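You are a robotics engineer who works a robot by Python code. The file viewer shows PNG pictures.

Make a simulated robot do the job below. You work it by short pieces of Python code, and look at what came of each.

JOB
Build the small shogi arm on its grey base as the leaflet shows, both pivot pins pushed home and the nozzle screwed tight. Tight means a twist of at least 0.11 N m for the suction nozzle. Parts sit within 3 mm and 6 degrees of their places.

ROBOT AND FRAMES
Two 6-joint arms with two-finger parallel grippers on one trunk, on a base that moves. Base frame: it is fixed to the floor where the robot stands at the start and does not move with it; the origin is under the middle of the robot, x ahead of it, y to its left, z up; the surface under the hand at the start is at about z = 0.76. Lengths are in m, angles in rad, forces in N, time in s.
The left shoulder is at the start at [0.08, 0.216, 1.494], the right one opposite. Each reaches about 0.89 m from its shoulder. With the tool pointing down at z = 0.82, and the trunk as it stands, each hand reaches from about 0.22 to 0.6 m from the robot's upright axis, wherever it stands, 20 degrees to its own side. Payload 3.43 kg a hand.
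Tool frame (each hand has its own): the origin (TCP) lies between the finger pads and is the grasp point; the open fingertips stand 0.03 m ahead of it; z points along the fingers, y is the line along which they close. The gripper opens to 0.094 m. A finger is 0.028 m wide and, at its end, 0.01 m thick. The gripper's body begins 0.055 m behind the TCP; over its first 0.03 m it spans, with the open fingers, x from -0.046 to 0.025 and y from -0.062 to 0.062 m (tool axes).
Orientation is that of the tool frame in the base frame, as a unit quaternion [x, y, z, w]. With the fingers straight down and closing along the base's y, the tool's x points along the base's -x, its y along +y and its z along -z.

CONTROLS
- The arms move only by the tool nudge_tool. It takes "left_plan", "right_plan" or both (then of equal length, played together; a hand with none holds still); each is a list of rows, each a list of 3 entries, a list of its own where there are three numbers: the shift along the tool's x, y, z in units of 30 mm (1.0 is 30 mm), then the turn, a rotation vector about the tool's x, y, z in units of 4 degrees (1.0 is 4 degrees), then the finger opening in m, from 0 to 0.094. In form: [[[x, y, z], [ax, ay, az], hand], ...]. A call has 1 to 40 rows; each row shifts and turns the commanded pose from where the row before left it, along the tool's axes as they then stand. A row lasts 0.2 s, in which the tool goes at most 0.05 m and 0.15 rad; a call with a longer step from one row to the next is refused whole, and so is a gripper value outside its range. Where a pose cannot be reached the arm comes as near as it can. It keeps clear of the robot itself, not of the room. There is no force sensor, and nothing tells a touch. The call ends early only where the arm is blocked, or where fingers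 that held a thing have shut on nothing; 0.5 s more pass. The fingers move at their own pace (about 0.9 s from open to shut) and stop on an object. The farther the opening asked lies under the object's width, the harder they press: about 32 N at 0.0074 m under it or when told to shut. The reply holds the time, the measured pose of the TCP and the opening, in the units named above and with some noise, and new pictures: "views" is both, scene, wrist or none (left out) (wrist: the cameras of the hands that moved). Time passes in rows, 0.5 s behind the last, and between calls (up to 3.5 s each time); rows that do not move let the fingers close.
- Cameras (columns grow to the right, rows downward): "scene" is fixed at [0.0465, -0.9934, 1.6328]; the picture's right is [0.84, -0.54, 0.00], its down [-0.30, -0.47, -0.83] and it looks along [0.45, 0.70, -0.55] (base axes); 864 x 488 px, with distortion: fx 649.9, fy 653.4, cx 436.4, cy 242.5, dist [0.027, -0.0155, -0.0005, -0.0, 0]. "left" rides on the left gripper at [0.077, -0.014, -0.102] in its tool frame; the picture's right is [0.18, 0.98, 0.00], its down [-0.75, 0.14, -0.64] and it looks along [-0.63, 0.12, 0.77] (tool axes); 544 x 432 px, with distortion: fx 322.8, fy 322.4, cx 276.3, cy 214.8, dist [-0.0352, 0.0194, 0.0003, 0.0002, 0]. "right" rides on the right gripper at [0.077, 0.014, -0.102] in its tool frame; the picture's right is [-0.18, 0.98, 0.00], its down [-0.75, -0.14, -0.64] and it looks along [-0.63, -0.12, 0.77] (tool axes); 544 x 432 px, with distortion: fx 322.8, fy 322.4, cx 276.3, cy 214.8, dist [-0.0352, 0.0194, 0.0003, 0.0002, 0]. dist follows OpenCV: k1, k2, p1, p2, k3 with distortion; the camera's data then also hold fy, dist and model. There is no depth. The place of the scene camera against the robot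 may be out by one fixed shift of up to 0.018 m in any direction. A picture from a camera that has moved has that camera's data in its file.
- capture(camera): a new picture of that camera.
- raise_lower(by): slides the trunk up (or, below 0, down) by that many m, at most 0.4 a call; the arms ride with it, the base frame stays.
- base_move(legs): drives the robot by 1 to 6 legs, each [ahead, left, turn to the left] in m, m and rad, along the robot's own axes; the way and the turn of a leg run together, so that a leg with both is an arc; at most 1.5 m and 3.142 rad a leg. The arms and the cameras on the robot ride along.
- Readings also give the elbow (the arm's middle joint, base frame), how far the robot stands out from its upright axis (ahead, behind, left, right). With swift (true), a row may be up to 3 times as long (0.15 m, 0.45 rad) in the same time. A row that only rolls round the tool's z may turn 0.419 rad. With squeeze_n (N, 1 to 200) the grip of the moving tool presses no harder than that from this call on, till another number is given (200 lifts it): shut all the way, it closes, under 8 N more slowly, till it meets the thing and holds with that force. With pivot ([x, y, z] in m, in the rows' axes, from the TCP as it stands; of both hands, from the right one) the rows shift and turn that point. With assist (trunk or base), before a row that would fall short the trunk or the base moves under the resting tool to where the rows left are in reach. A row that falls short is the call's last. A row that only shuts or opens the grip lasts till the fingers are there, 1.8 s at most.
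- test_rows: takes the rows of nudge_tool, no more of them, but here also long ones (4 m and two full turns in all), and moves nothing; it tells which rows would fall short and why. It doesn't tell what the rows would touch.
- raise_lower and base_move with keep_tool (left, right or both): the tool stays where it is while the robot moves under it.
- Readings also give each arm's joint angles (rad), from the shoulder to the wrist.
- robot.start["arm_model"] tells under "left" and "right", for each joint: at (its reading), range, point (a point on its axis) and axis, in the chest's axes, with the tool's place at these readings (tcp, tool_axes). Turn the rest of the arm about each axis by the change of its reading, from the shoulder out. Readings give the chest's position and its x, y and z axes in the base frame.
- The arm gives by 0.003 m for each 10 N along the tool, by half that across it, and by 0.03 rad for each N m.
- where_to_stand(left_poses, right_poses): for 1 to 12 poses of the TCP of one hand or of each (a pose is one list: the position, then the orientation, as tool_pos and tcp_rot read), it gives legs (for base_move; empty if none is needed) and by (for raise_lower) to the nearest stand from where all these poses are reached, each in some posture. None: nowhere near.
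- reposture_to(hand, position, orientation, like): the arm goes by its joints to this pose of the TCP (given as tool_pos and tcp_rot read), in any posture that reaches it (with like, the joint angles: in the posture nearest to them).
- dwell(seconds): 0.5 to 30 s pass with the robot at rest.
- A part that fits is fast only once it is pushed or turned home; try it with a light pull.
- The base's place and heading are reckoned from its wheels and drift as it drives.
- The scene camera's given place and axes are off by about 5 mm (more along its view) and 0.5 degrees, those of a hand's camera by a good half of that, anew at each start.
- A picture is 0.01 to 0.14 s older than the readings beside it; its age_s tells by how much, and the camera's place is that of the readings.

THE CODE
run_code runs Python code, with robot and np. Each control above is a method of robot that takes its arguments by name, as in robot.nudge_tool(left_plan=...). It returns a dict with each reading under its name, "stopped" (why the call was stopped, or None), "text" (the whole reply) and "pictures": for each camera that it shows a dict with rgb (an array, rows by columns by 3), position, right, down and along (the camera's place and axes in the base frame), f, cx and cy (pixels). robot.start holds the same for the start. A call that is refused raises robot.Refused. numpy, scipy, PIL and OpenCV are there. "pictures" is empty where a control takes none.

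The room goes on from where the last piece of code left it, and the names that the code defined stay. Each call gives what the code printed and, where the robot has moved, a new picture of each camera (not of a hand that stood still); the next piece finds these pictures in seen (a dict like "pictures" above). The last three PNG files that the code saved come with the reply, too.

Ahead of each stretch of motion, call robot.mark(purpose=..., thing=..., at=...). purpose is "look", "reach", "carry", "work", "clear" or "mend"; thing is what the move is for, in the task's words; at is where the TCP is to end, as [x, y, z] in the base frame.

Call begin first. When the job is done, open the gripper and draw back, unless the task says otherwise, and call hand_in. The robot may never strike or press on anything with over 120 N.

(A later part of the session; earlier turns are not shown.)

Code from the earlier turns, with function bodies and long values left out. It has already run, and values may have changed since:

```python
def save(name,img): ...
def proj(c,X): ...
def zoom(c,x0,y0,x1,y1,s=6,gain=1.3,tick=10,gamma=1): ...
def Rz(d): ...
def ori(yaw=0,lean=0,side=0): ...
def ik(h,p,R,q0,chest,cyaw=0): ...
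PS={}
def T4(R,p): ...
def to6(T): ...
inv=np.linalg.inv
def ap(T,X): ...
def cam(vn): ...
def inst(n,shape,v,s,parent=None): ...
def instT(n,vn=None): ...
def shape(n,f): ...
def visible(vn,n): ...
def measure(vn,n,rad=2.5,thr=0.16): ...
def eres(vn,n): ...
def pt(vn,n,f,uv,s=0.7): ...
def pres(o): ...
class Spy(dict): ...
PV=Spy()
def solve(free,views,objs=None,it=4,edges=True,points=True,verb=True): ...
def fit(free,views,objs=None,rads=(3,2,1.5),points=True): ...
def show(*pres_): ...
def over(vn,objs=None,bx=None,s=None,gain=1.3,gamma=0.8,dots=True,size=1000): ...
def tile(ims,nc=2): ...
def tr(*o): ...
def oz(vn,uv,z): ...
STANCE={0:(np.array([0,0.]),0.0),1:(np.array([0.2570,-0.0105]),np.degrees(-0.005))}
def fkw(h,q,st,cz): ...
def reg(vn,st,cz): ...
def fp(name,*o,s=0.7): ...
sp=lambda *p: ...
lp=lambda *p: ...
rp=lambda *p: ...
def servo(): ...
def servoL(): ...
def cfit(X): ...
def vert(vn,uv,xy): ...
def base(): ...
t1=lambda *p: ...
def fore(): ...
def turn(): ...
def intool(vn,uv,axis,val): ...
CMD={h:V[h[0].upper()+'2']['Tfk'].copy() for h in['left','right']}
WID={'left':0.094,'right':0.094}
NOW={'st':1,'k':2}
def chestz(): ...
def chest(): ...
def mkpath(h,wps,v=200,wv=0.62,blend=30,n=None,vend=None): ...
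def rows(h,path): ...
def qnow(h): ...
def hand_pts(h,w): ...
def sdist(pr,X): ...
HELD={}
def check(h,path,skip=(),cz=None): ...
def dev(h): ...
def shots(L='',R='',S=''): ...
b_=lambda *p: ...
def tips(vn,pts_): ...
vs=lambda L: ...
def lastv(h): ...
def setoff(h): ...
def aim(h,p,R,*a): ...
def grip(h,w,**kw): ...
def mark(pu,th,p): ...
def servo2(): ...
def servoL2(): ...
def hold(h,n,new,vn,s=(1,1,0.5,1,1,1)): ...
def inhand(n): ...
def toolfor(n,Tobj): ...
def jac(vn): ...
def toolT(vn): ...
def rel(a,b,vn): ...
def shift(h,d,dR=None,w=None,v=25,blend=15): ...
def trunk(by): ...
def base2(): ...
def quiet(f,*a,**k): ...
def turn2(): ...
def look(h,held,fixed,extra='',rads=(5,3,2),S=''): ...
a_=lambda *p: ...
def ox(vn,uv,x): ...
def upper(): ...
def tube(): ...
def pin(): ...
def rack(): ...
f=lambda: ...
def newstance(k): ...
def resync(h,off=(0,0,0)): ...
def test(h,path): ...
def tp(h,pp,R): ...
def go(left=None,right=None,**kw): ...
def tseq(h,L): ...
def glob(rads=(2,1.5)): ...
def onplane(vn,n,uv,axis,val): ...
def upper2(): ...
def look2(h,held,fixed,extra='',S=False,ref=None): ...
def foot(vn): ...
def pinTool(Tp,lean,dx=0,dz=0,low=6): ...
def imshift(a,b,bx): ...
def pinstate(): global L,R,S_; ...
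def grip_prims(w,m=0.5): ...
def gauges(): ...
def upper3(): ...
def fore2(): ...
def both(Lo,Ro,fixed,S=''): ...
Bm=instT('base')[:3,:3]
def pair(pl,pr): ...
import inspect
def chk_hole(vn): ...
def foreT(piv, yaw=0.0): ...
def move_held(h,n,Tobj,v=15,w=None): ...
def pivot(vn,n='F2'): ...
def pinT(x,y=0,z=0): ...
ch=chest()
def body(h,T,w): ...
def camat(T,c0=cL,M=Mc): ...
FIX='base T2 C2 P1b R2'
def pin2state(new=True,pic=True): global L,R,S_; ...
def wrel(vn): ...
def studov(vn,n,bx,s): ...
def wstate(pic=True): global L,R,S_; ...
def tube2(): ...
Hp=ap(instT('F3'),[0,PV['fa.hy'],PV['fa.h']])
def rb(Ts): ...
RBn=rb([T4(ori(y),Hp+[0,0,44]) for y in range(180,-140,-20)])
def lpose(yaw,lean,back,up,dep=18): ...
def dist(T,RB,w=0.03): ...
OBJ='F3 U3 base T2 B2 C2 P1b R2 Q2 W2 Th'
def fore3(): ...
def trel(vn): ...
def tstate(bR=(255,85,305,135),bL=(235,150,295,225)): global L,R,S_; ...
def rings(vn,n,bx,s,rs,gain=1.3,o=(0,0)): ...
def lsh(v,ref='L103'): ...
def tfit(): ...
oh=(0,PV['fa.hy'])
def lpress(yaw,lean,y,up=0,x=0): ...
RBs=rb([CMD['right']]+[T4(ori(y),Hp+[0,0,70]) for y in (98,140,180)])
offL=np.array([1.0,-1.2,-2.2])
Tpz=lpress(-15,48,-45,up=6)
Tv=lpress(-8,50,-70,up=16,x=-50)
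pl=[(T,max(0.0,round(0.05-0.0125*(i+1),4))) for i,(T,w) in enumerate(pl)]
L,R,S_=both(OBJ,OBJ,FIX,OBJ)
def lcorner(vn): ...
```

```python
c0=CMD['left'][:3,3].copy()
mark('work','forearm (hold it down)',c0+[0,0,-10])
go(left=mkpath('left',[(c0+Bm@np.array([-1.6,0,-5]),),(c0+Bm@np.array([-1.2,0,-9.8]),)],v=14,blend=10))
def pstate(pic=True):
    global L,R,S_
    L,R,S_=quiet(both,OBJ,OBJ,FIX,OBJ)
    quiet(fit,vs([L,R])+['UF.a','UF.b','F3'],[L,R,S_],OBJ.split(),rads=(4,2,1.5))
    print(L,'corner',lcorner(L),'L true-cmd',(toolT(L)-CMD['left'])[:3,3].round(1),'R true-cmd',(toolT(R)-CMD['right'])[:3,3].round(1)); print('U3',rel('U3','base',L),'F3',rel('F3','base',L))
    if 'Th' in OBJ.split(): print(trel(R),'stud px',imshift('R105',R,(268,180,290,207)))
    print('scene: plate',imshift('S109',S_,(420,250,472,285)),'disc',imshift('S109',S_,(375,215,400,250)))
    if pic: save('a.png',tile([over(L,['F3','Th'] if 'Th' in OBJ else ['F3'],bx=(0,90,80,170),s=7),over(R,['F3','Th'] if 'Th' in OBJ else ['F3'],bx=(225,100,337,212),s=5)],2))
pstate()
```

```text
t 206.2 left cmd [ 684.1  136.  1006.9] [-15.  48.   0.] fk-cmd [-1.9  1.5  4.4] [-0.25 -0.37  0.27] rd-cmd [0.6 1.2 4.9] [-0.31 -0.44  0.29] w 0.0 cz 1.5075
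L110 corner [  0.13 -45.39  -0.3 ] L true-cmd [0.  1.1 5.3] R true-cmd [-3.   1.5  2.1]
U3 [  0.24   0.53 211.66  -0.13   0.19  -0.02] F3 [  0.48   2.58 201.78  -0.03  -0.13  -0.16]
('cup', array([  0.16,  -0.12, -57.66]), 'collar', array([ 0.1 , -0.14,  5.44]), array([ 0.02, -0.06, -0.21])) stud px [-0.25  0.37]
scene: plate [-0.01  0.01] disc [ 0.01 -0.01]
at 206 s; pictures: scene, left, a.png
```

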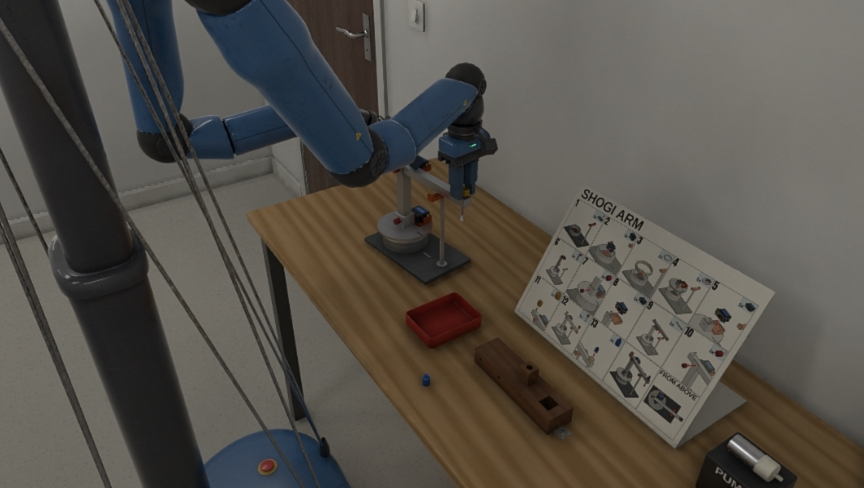

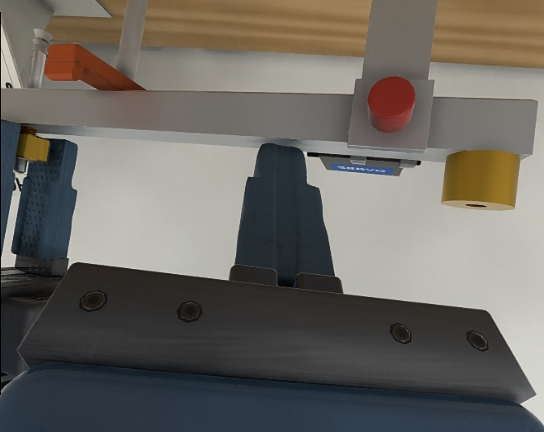

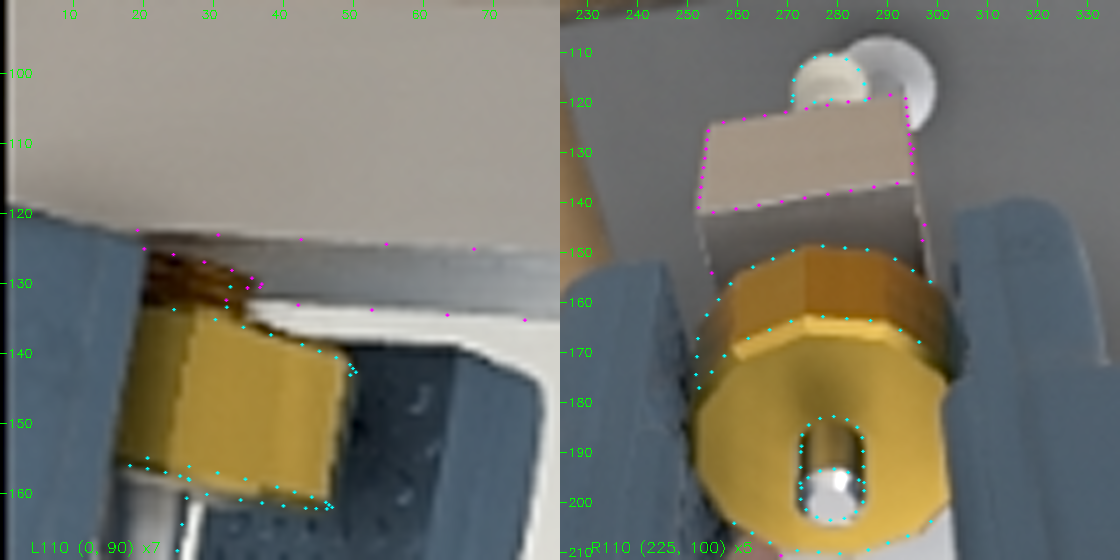

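```python
def stack(cm,n=16):
    ims=[robot.capture(camera=cm)['pictures'][cm]['rgb'].astype(float) for i in range(n)]
    return np.mean(ims,0)
imL=stack('left',12)
save('a.png',tile([zoom({'rgb':imL.astype(np.uint8)},5,112,60,150,20,2.2),zoom(cam('L109'),8,98,63,136,20,2.2)],1))
save('b.png',tile([zoom(cam(v),250,178,280,198,20,2.6) for v in ('L106','L107','L108')]+[zoom(cam('L105'),240,225,270,245,20,2.0)],2))
```

```text
at 206 s; pictures: a.png, b.png
```

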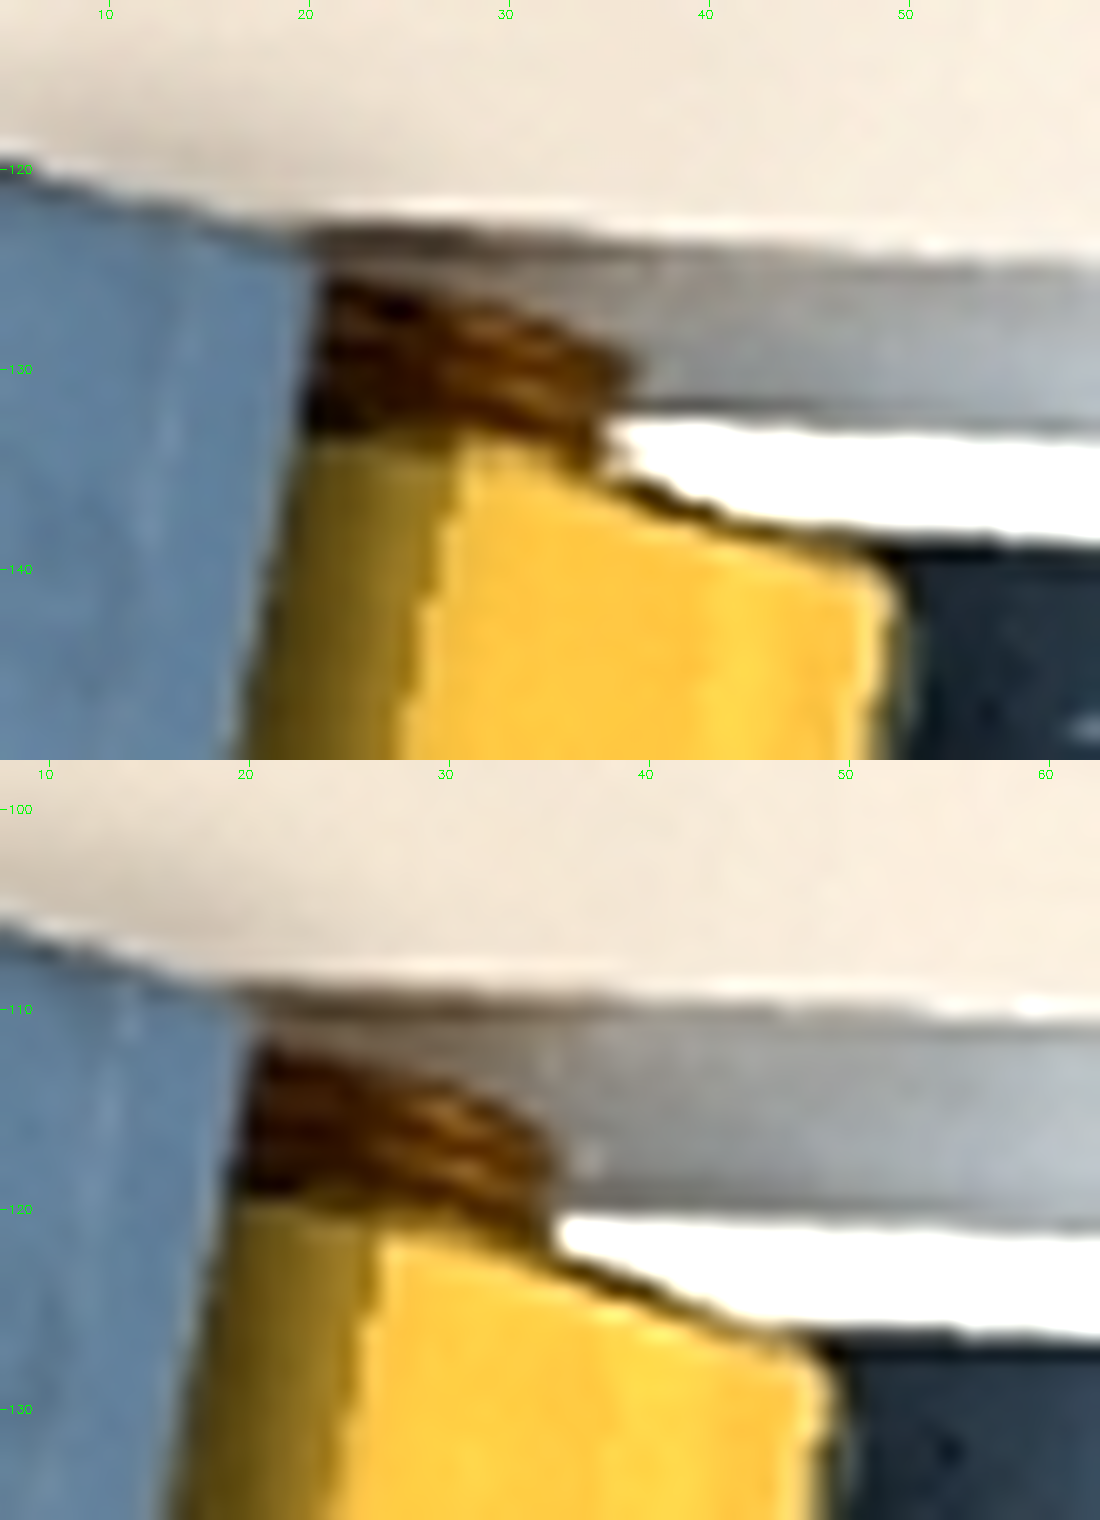

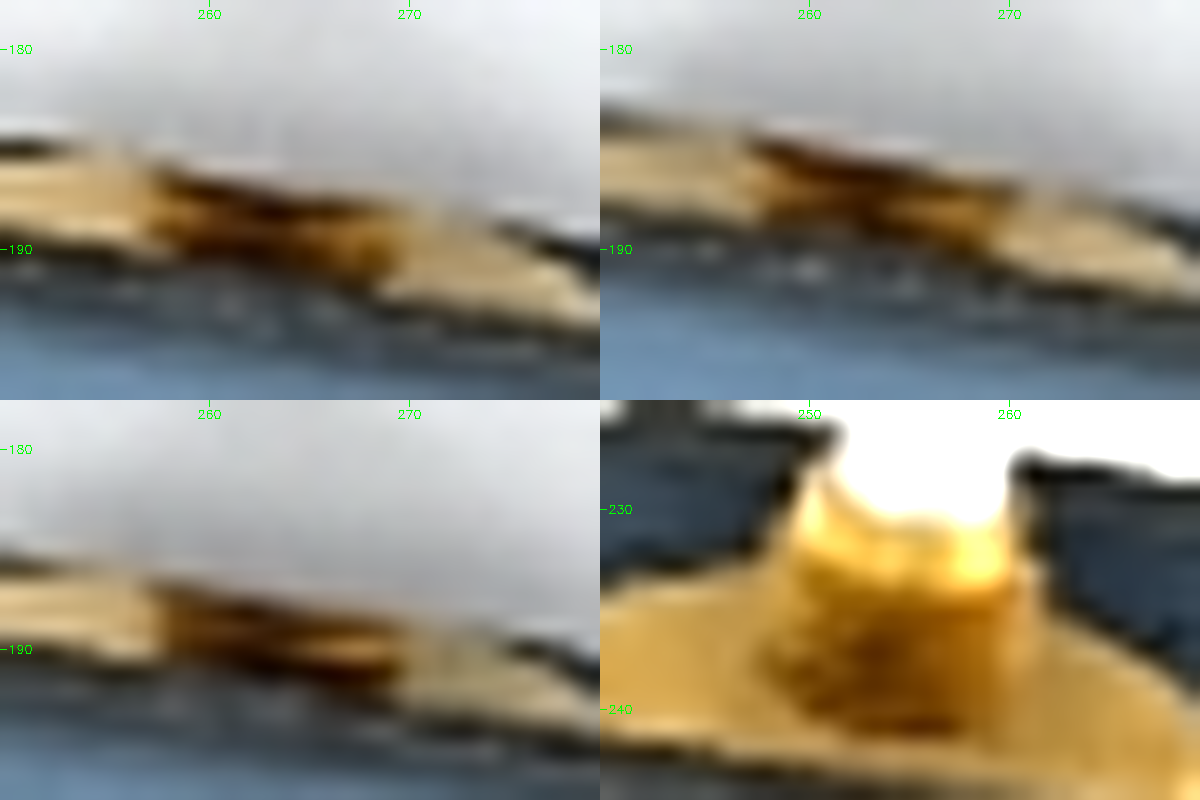

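```python
RBz=rb([T4(ori(y),Hp+[0,0,30]) for y in range(195,-150,-10)])
print(dist(CMD['left'],RBz,0.0))
def roll(h,ang,dz0=0,dz1=0,w=None,step=0.36,d0=(0,0,0),d1=(0,0,0)):
    """roll about tool z by ang rad (+ = clockwise seen from above); world shifts in the first and last (slow) row"""
    s=np.sign(ang); a=abs(ang); e=min(0.13,a/2); m=a-2*e; n=int(np.ceil(m/step-1e-9)); T=CMD[h].copy(); out=[]; w=WID[h] if w is None else w
    seq=[e]+[m/n]*n+[e] if n else [e,e]
    for i,d in enumerate(seq):
        T=T@T4(Rz(np.degrees(s*d)),[0,0,0])
        if i==0: T[:3,3]+=np.array(d0)+[0,0,dz0]
        if i==len(seq)-1: T[:3,3]+=np.array(d1)+[0,0,dz1]
        out.append((T.copy(),w))
    return out
print(qnow('right').round(3))
p=roll('right',4.2); check('right',p,skip=('other',)); print(test('right',p)[:300])
p=roll('right',-1.58); print(test('right',p)[:300])
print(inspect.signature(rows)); print(np.round(np.array([r[0]+r[1] for r in rows('right',p)]),3))
```

```text
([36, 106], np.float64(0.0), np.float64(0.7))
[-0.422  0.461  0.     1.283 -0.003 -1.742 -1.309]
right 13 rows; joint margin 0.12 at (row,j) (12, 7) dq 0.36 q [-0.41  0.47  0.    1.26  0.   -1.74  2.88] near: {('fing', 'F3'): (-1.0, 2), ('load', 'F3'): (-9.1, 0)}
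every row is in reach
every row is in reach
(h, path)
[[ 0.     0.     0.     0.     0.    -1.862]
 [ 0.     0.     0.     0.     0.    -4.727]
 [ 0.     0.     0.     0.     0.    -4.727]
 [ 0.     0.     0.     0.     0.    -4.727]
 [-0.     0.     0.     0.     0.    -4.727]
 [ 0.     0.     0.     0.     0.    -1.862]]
at 206 s; pictures: scene
```

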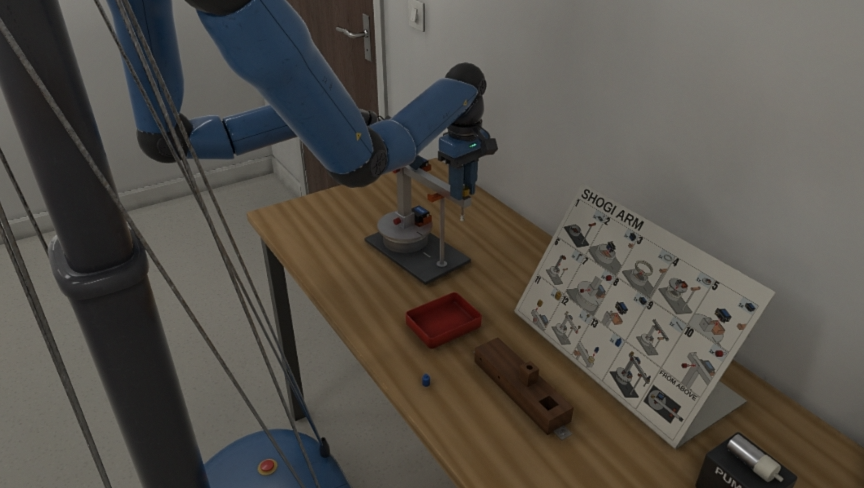

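```python
def spin(h,ang,c,dz=0,step=0.147):
    n=int(np.ceil(abs(ang)/step)); out=[]
    for i in range(1,n+1):
        T=CMD[h]@T4(np.eye(3),c)@T4(Rz(np.degrees(ang*i/n)),[0,0,0])@T4(np.eye(3),-np.array(c)); T[2,3]+=dz*i/n; out.append((T,WID[h]))
    return out
c=inhand('Th')[:3,3]*[1,1,0]
p=spin('right',2.05,c)
mark('work','suction nozzle (screw in)',p)
go(right=p)
pstate()
```

```text
t 209.4 right cmd [ 722.3  -23.2 1011.6] [-18.8  -0.2  -0.1] fk-cmd [-4.3  1.8  1.2] [ 0.07 -0.19  0.26] rd-cmd [-2.7  2.3  1.4] [ 0.07 -0.18  0.24] w 0.0248 cz 1.5075
L111 corner [  0.75 -45.37  -0.34] L true-cmd [0.6 1.  5.3] R true-cmd [-3.5  1.6  1.7]
U3 [  0.27   0.37 211.66  -0.06   0.2   -0.02] F3 [  0.5    2.28 201.76  -0.02  -0.23  -0.28]
('cup', array([ -0.32,   0.3 , -57.97]), 'collar', array([-0.14,  0.42,  5.14]), array([  -0.1 ,    0.17, -117.32])) stud px [0.21 0.63]
scene: plate [ 0.   -0.01] disc [-0.06  0.01]
at 209 s; pictures: scene, right, a.png
```

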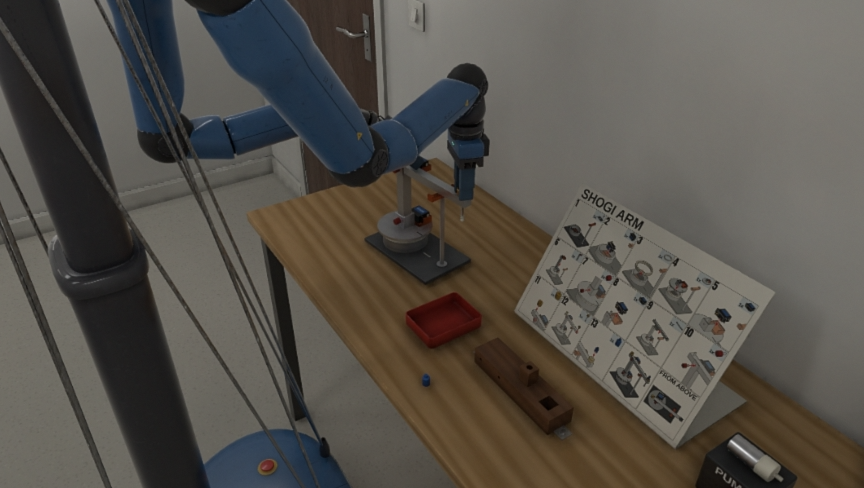

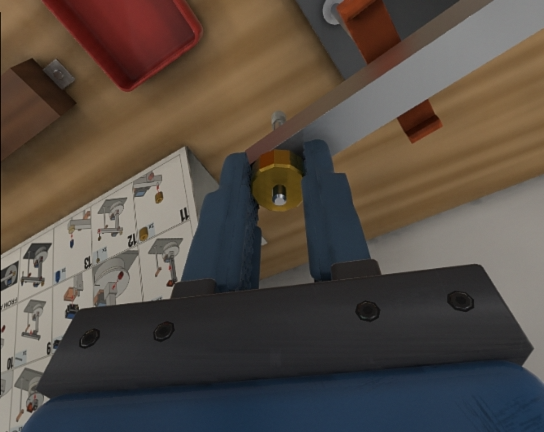

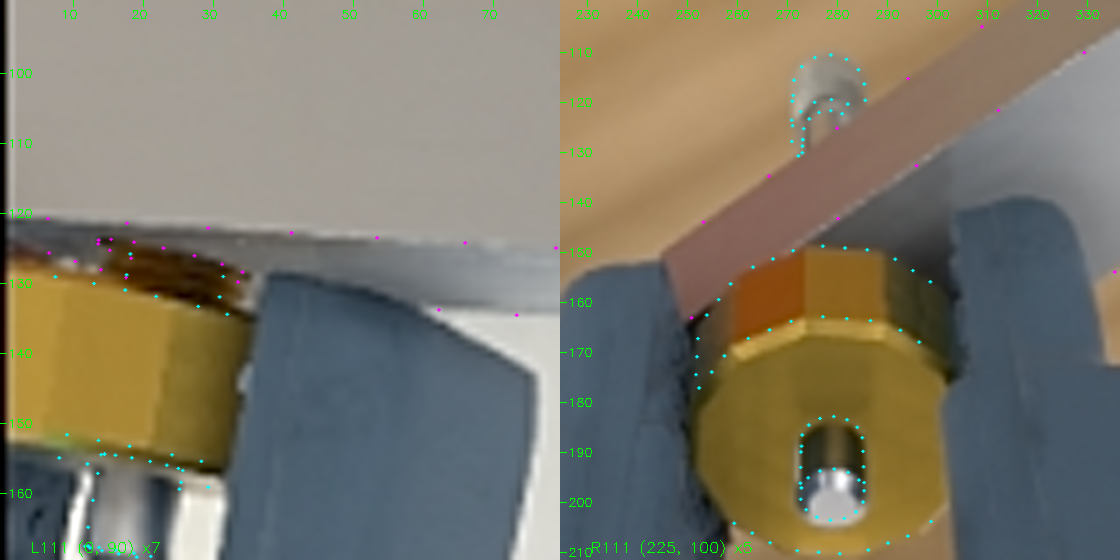

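```python
p=spin('right',2.93-qnow('right')[6],c,dz=0.3)
go(right=p)
pstate(); print(qnow('right'))
```

```text
t 212.8 right cmd [ 720.   -23.6 1011.9] [-144.6    0.2   -0.1] fk-cmd [-4.7  1.   0.2] [ 0.09 -0.25  0.26] rd-cmd [-3.5  0.8 -0.6] [ 0.1  -0.29  0.18] w 0.0248 cz 1.5075
L112 corner [  0.89 -45.21  -0.39] L true-cmd [0.8 1.  5.2] R true-cmd [-3.6  1.4  0.6]
U3 [  0.41   0.27 211.66  -0.02   0.26  -0.02] F3 [  0.66   2.16 201.77  -0.04  -0.1   -0.46]
('cup', array([ -0.07,   0.62, -58.81]), 'collar', array([0.19, 0.47, 4.3 ]), array([  0.13,   0.24, 116.92])) stud px [-0.41  0.03]
scene: plate [ 0.01 -0.  ] disc [-0.06  0.  ]
[-0.417  0.454  0.     1.292  0.    -1.745  2.93 ]
at 213 s; pictures: scene, right, a.png
```

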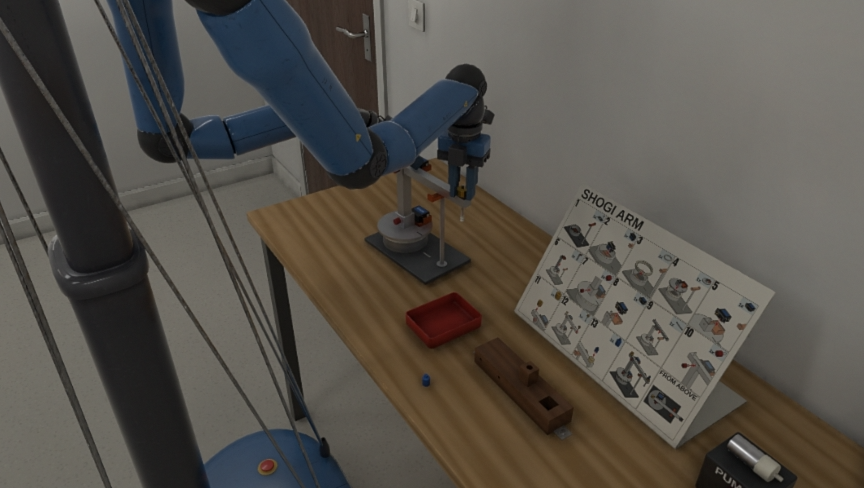

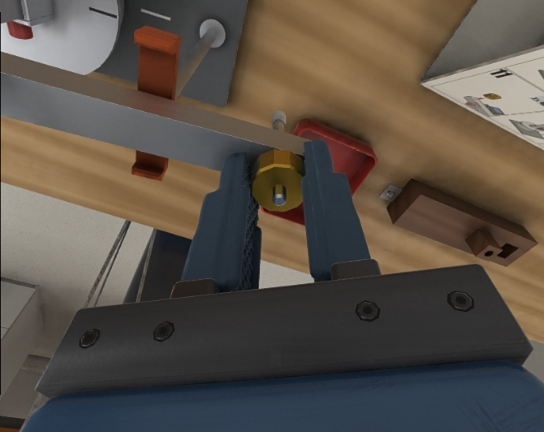

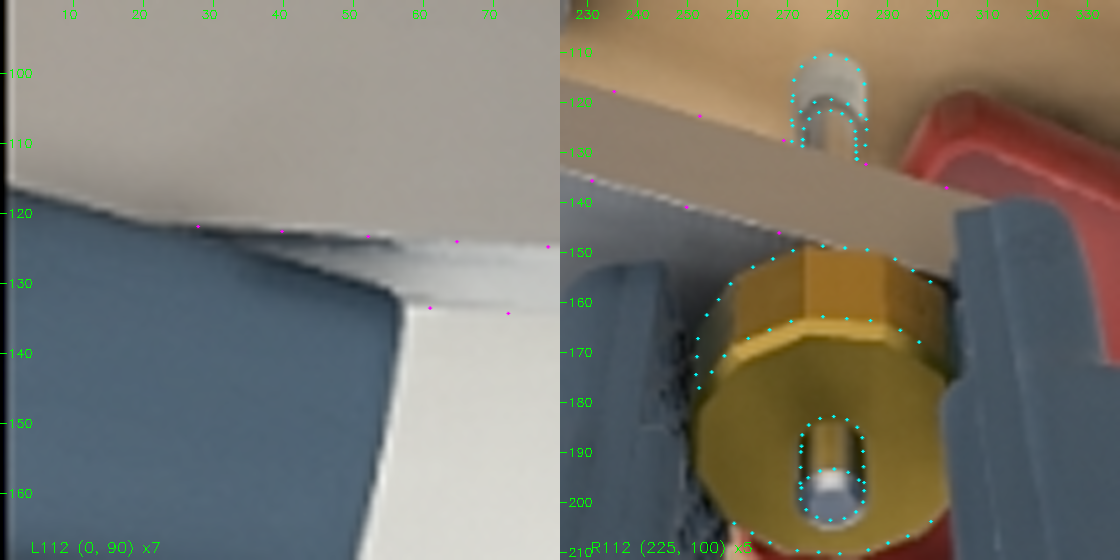

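```python
Tt=inv(instT('F3'))@instT('Th',R); t6=to6(Tt); print(t6)
d=CMD['right'][:3,:3]@c+Bm@np.array([0.3,-0.4,0])
p=[(CMD['right'].copy(),0.035)]+roll('right',-5.76,dz0=2.8,d0=d,w=0.035,step=0.4)
go(right=p)
HELD.pop('right')
def newtube(name,z,cdeg):
    global OBJ,TN
    inst(name,'tube2',[0,PV['fa.hy'],PV['fa.h']+z,0,0,cdeg],[0.25,0.25,2,0.4,0.4,12],'F3'); TN=name
    OBJ='F3 U3 base T2 B2 C2 P1b R2 Q2 W2 '+name
def nstate(z,cdeg,pic=True):
    global L,R,S_
    newtube('Z%d'%(NOW['k']+1),z,cdeg)
    L,R,S_=quiet(both,OBJ,OBJ,FIX,OBJ)
    quiet(fit,vs([L,R])+['UF.a','UF.b','F3',TN],[L,R,S_],OBJ.split(),rads=(4,2,1.5))
    print(L,'nozzle',(rel(TN,'F3',R)-[0,PV['fa.hy'],PV['fa.h'],0,0,0]).round(2),'in tool',to6(inv(toolT(R))@instT(TN)).round(2))
    print('R true-cmd',(toolT(R)-CMD['right'])[:3,3].round(1),'L',(toolT(L)-CMD['left'])[:3,3].round(1),'q7',qnow('right')[6]); print('U3',rel('U3','base',L),'F3',rel('F3','base',L))
    if pic: save('a.png',tile([over(L,['F3',TN],bx=(0,15,80,175),s=4),over(R,['F3',TN],bx=(225,100,337,228),s=5)],2))
nstate(4.3,t6[5])
```

```text
[   0.1925 -201.5014   23.4749    0.1288    0.2401  116.9249]
t 217.4 right cmd [ 721.4  -23.2 1014.7] [-174.6    0.2    0. ] fk-cmd [-4.1  0.8 -0.8] [-0.16 -0.1   0.28] rd-cmd [-2.4  1.1 -1. ] [-0.17 -0.08  0.35] w 0.0348 cz 1.5075
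L113 nozzle [  0.11   0.03   4.43   0.07   0.08 117.6 ] in tool [  -0.29   -0.33   26.96 -179.79   -0.2   120.13]
R true-cmd [-2.8  1.  -0.6] L [0.8 1.1 5.3] q7 -2.831
U3 [ -0.44   0.38 211.66  -0.07  -0.09  -0.02] F3 [ -0.24   1.82 201.73  -0.09  -0.15   0.03]
at 217 s; pictures: scene, right, a.png
```

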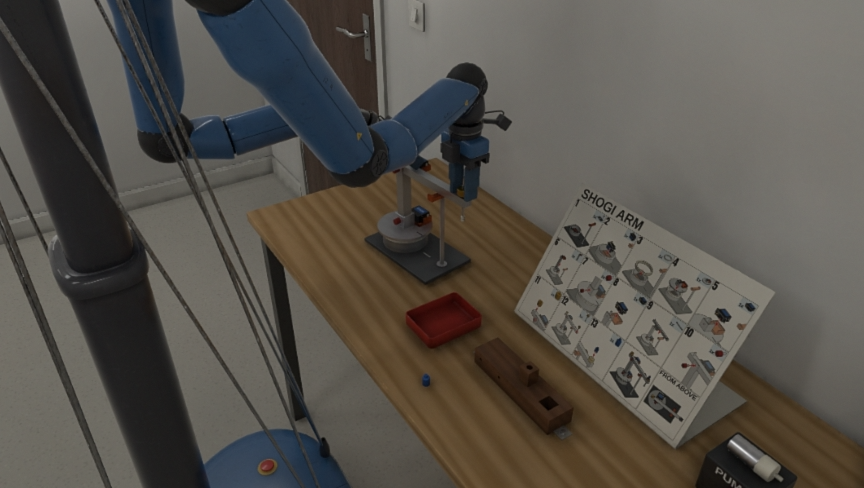

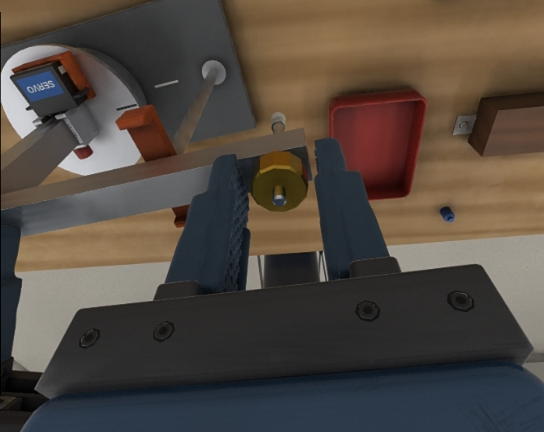

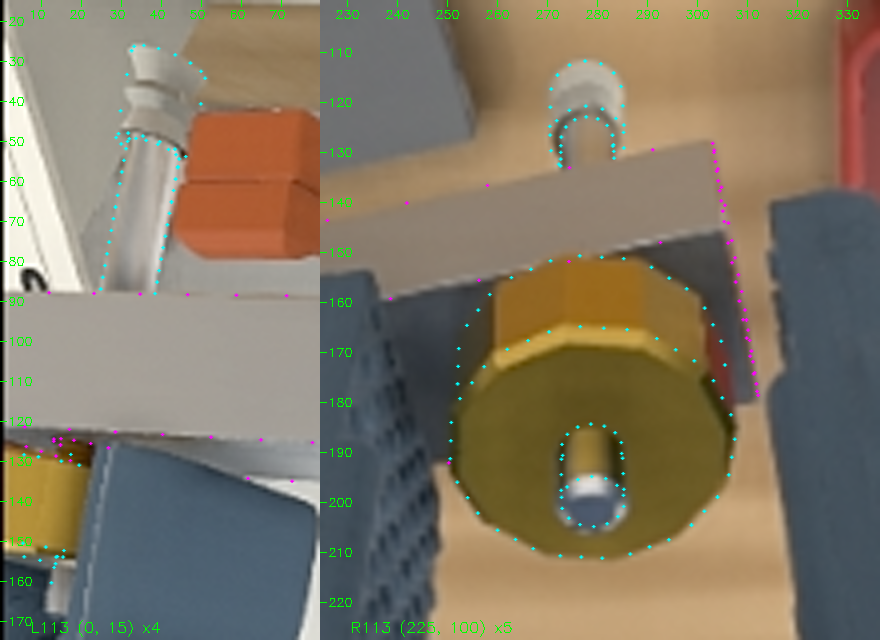

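```python
def regrip_turn(dz,feed0,feed1,ang=5.76,sq=12,step=0.36):
    e=(inv(toolT(R))@instT(TN))[:3,3]*[1,1,0]
    if np.linalg.norm(e)<0.3: e=e*0
    T=CMD['right'].copy(); T[:3,3]+=T[:3,:3]@e+[0,0,dz]
    pre=[(T,0.031)] if (dz or e.any()) else []
    go(right=pre+[(T,0.0)],squeeze_n=sq)
    go(right=roll('right',ang,feed0,feed1,step=step))
c_=PV[TN+'.c']
regrip_turn(1.0,-0.8,-0.5)
nstate(3.0,c_+30)
```

```text
t 219.1 right cmd [ 721.1  -22.9 1015.7] [-174.6    0.2    0. ] fk-cmd [-4.3  1.4 -0.6] [-0.09 -0.26  0.28] rd-cmd [-2.4  1.1 -1.1] [-0.05 -0.19  0.24] w 0.0248 cz 1.5075
t 223.1 right cmd [ 721.1  -22.9 1014.4] [-144.6    0.2   -0.1] fk-cmd [-3.8  0.7 -1.1] [0.15 0.03 0.17] rd-cmd [-2.8  0.8 -2.1] [0.21 0.11 0.17] w 0.0248 cz 1.5075
L114 nozzle [ -0.01  -0.     2.82   0.03   0.02 148.15] in tool [ -0.25  -0.05  27.9  179.61  -0.21 120.78]
R true-cmd [-2.6  0.9 -1. ] L [0.7 1.4 5.3] q7 2.93
U3 [ -0.34   0.27 211.66  -0.02  -0.05  -0.02] F3 [ -0.06   1.89 201.73  -0.08  -0.15  -0.  ]
at 223 s; pictures: scene, right, a.png
```

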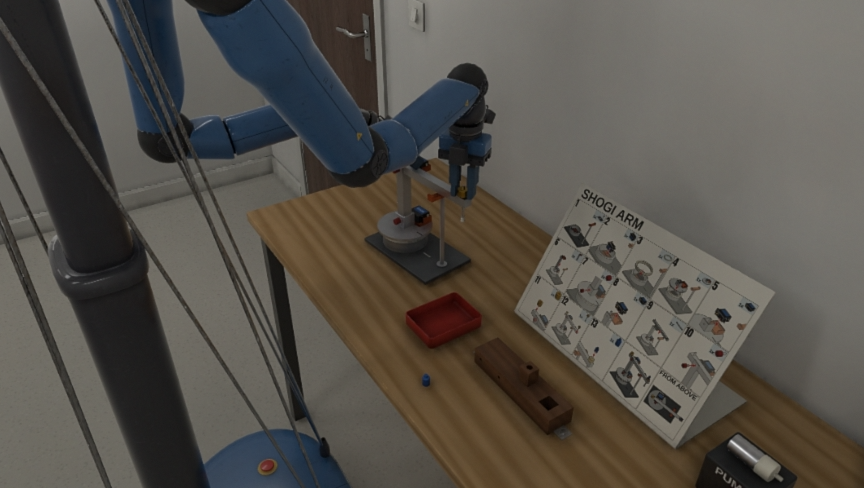

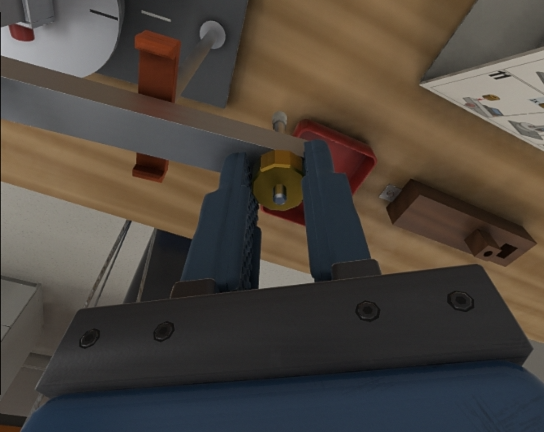

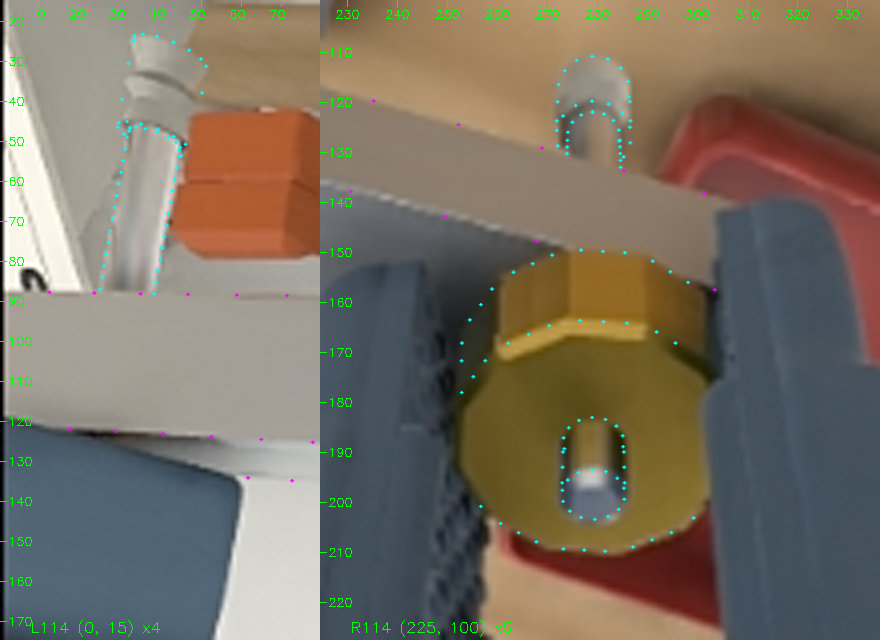

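```python
c_=PV[TN+'.c']
p=[(CMD['right'].copy(),0.035)]+roll('right',-5.76,dz0=1.4,w=0.035,step=0.4); p+=[(p[-1][0].copy(),0.0)]
go(right=p,squeeze_n=12)
go(right=roll('right',5.76,-0.8,-0.6))
nstate(1.2,c_+30)
```

```text
t 229.0 right cmd [ 721.1  -22.9 1015.8] [-174.6    0.2    0. ] fk-cmd [-3.7  1.2 -1.3] [ 0.04 -0.14  0.08] rd-cmd [-1.9  3.1 -1.9] [ 0.06 -0.07  0.01] w 0.0246 cz 1.5075
t 233.6 right cmd [ 721.1  -22.9 1014.4] [-144.6    0.2   -0.1] fk-cmd [-3.6  0.8 -1.8] [-0.08 -0.13 -0.11] rd-cmd [-1.7  2.  -2.7] [-0.08 -0.11 -0.08] w 0.0246 cz 1.5075
L115 nozzle [  0.05  -0.     1.65   0.08   0.01 177.4 ] in tool [ -0.48  -0.04  28.67 179.9   -0.19 150.39]
R true-cmd [-2.2  1.3 -1.4] L [0.8 1.3 5.3] q7 2.936
U3 [ -0.45   0.43 211.66  -0.09  -0.09  -0.02] F3 [ -0.11   2.01 201.74  -0.08  -0.13   0.07]
at 234 s; pictures: scene, a.png
```

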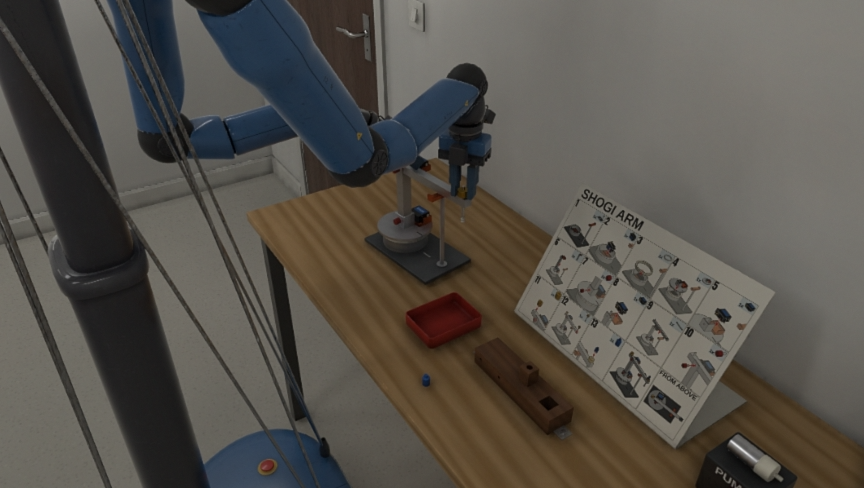

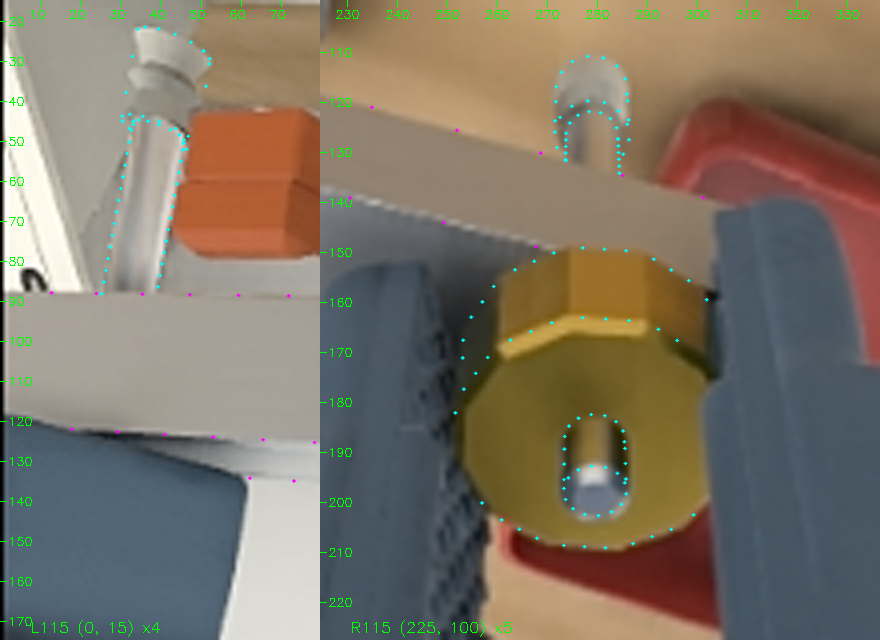

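```python
def cup(v): 
    a=imshift('L113',v,(28,14,52,42)); b=imshift('L113',v,(48,44,110,84)); return (a-b).round(2)
print([ (v,cup(v)) for v in ('L110','L111','L112','L114','L115')])
c_=PV[TN+'.c']
p=[(CMD['right'].copy(),0.035)]+roll('right',-5.76,dz0=1.4,w=0.035,step=0.4); p+=[(p[-1][0].copy(),0.0)]
go(right=p,squeeze_n=12)
q0=qnow('right')[6]
go(right=roll('right',np.radians(200),-0.5,-0.2))
nstate(0.7,(c_-200)%30); print(cup(L),q0,qnow('right')[6]-np.radians(200))
```

```text
[('L110', array([0.32, 1.68], dtype=float32)), ('L111', array([0.32, 0.44], dtype=float32)), ('L112', array([-0.28, -0.79], dtype=float32)), ('L114', array([ 0.66, -2.23], dtype=float32)), ('L115', array([ 1.2 , -4.17], dtype=float32))]
t 239.5 right cmd [ 721.1  -22.9 1015.8] [-174.6    0.2    0. ] fk-cmd [-5.1  1.  -1.7] [ 0.12 -0.04 -0.07] rd-cmd [-2.4  0.9 -2.3] [ 0.19 -0.29 -0.22] w 0.0246 cz 1.5075
t 242.1 right cmd [ 721.1  -22.9 1015.1] [-14.6  -0.2  -0.1] fk-cmd [-3.4  0.7 -0.1] [-0.14 -0.16 -0.02] rd-cmd [-2.2  1.5  0.1] [-0.16 -0.15  0.03] w 0.0247 cz 1.5075
L116 nozzle [ 0.03  0.1   1.27  0.26 -0.18  7.41] in tool [   1.4     0.15   30.75  179.74   -0.26 -150.94]
R true-cmd [-2.9  0.8 -0.3] L [0.5 1.1 5.4] q7 0.665
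U3 [  1.86   0.51 211.65  -0.12   0.86  -0.02] F3 [  2.2    2.23 201.77  -0.09   0.46  -1.09]
[-3.9  -1.31] -2.824 -2.825658503988659
at 242 s; pictures: scene, right, a.png
```

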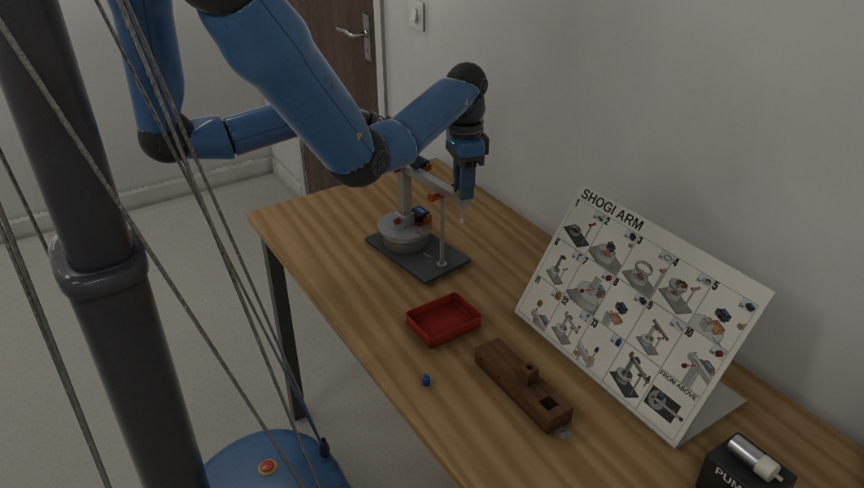

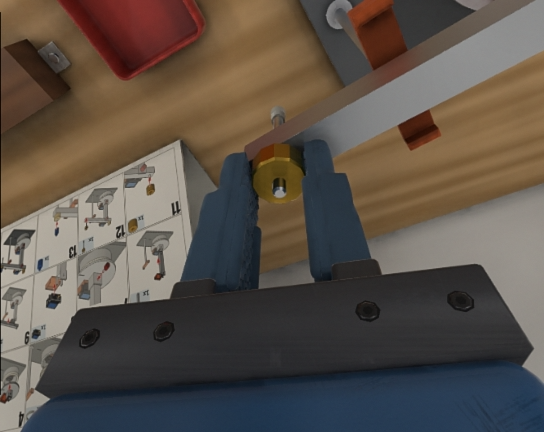

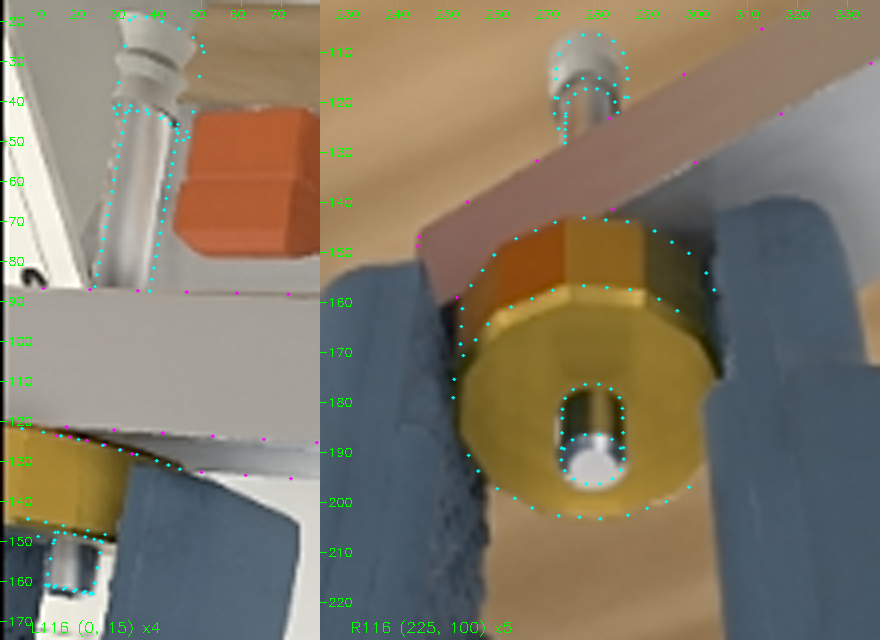

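```python
PS['F3.b']=1.5; PS[TN+'.a']=PS[TN+'.b']=1.0
fit(vs([L,R])+['UF.a','UF.b','F3',TN],[L,R,S_],OBJ.split(),rads=(4,3,2,1.5))
print((rel(TN,'F3',R)-[0,PV['fa.hy'],PV['fa.h'],0,0,0]).round(2),'in tool',to6(inv(toolT(R))@instT(TN)).round(2)); print('U3',rel('U3','base',L),'F3',rel('F3','base',L))
save('a.png',tile([over(L,['F3',TN],bx=(0,105,60,170),s=9),zoom(cam(L),0,105,60,170,9,1.6),over(L,['F3',TN],bx=(0,10,60,75),s=9),zoom(cam('L115'),0,10,60,75,9,1.6)],2))
save('b.png',tile([over(R,['F3',TN],bx=(240,98,320,210),s=7),zoom(cam(R),240,98,320,210,7,1.6)],2))
save('c.png',tile([zoom(cam(v),440,180,490,230,12,1.8) for v in ('S115',S_)],2))
```

```text
L116/base:83,0.21 R116/base:186,0.28 R116/T2:9,0.33 L116/F3:93,0.29 L116/U3:95,0.57 L116/B2:123,0.27 L116/Q2:47,0.33 L116/W2:97,0.22 L116/Z116:100,0.18 R116/F3:38,0.14 R116/Z116:106,0.23 S116/F3:82,0.13 S116/U3:139,0.16 S116/base:430,0.25 S116/T2:340,0.26 S116/B2:51,0.35 S116/C2:161,0.32 S116/P1b:48,0.29 S116/R2:40,0.10 S116/Q2:35,0.21 S116/Z116:68,0.39
[-0.09  0.08  1.19  0.05  0.21  7.4 ] in tool [   1.43   -0.03   30.92 -179.79   -0.83 -150.99]
U3 [  1.86   0.5  211.65  -0.11   0.86  -0.02] F3 [  2.16   2.06 201.76  -0.1    0.76  -1.13]
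at 242 s; pictures: a.png, b.png, c.png
```

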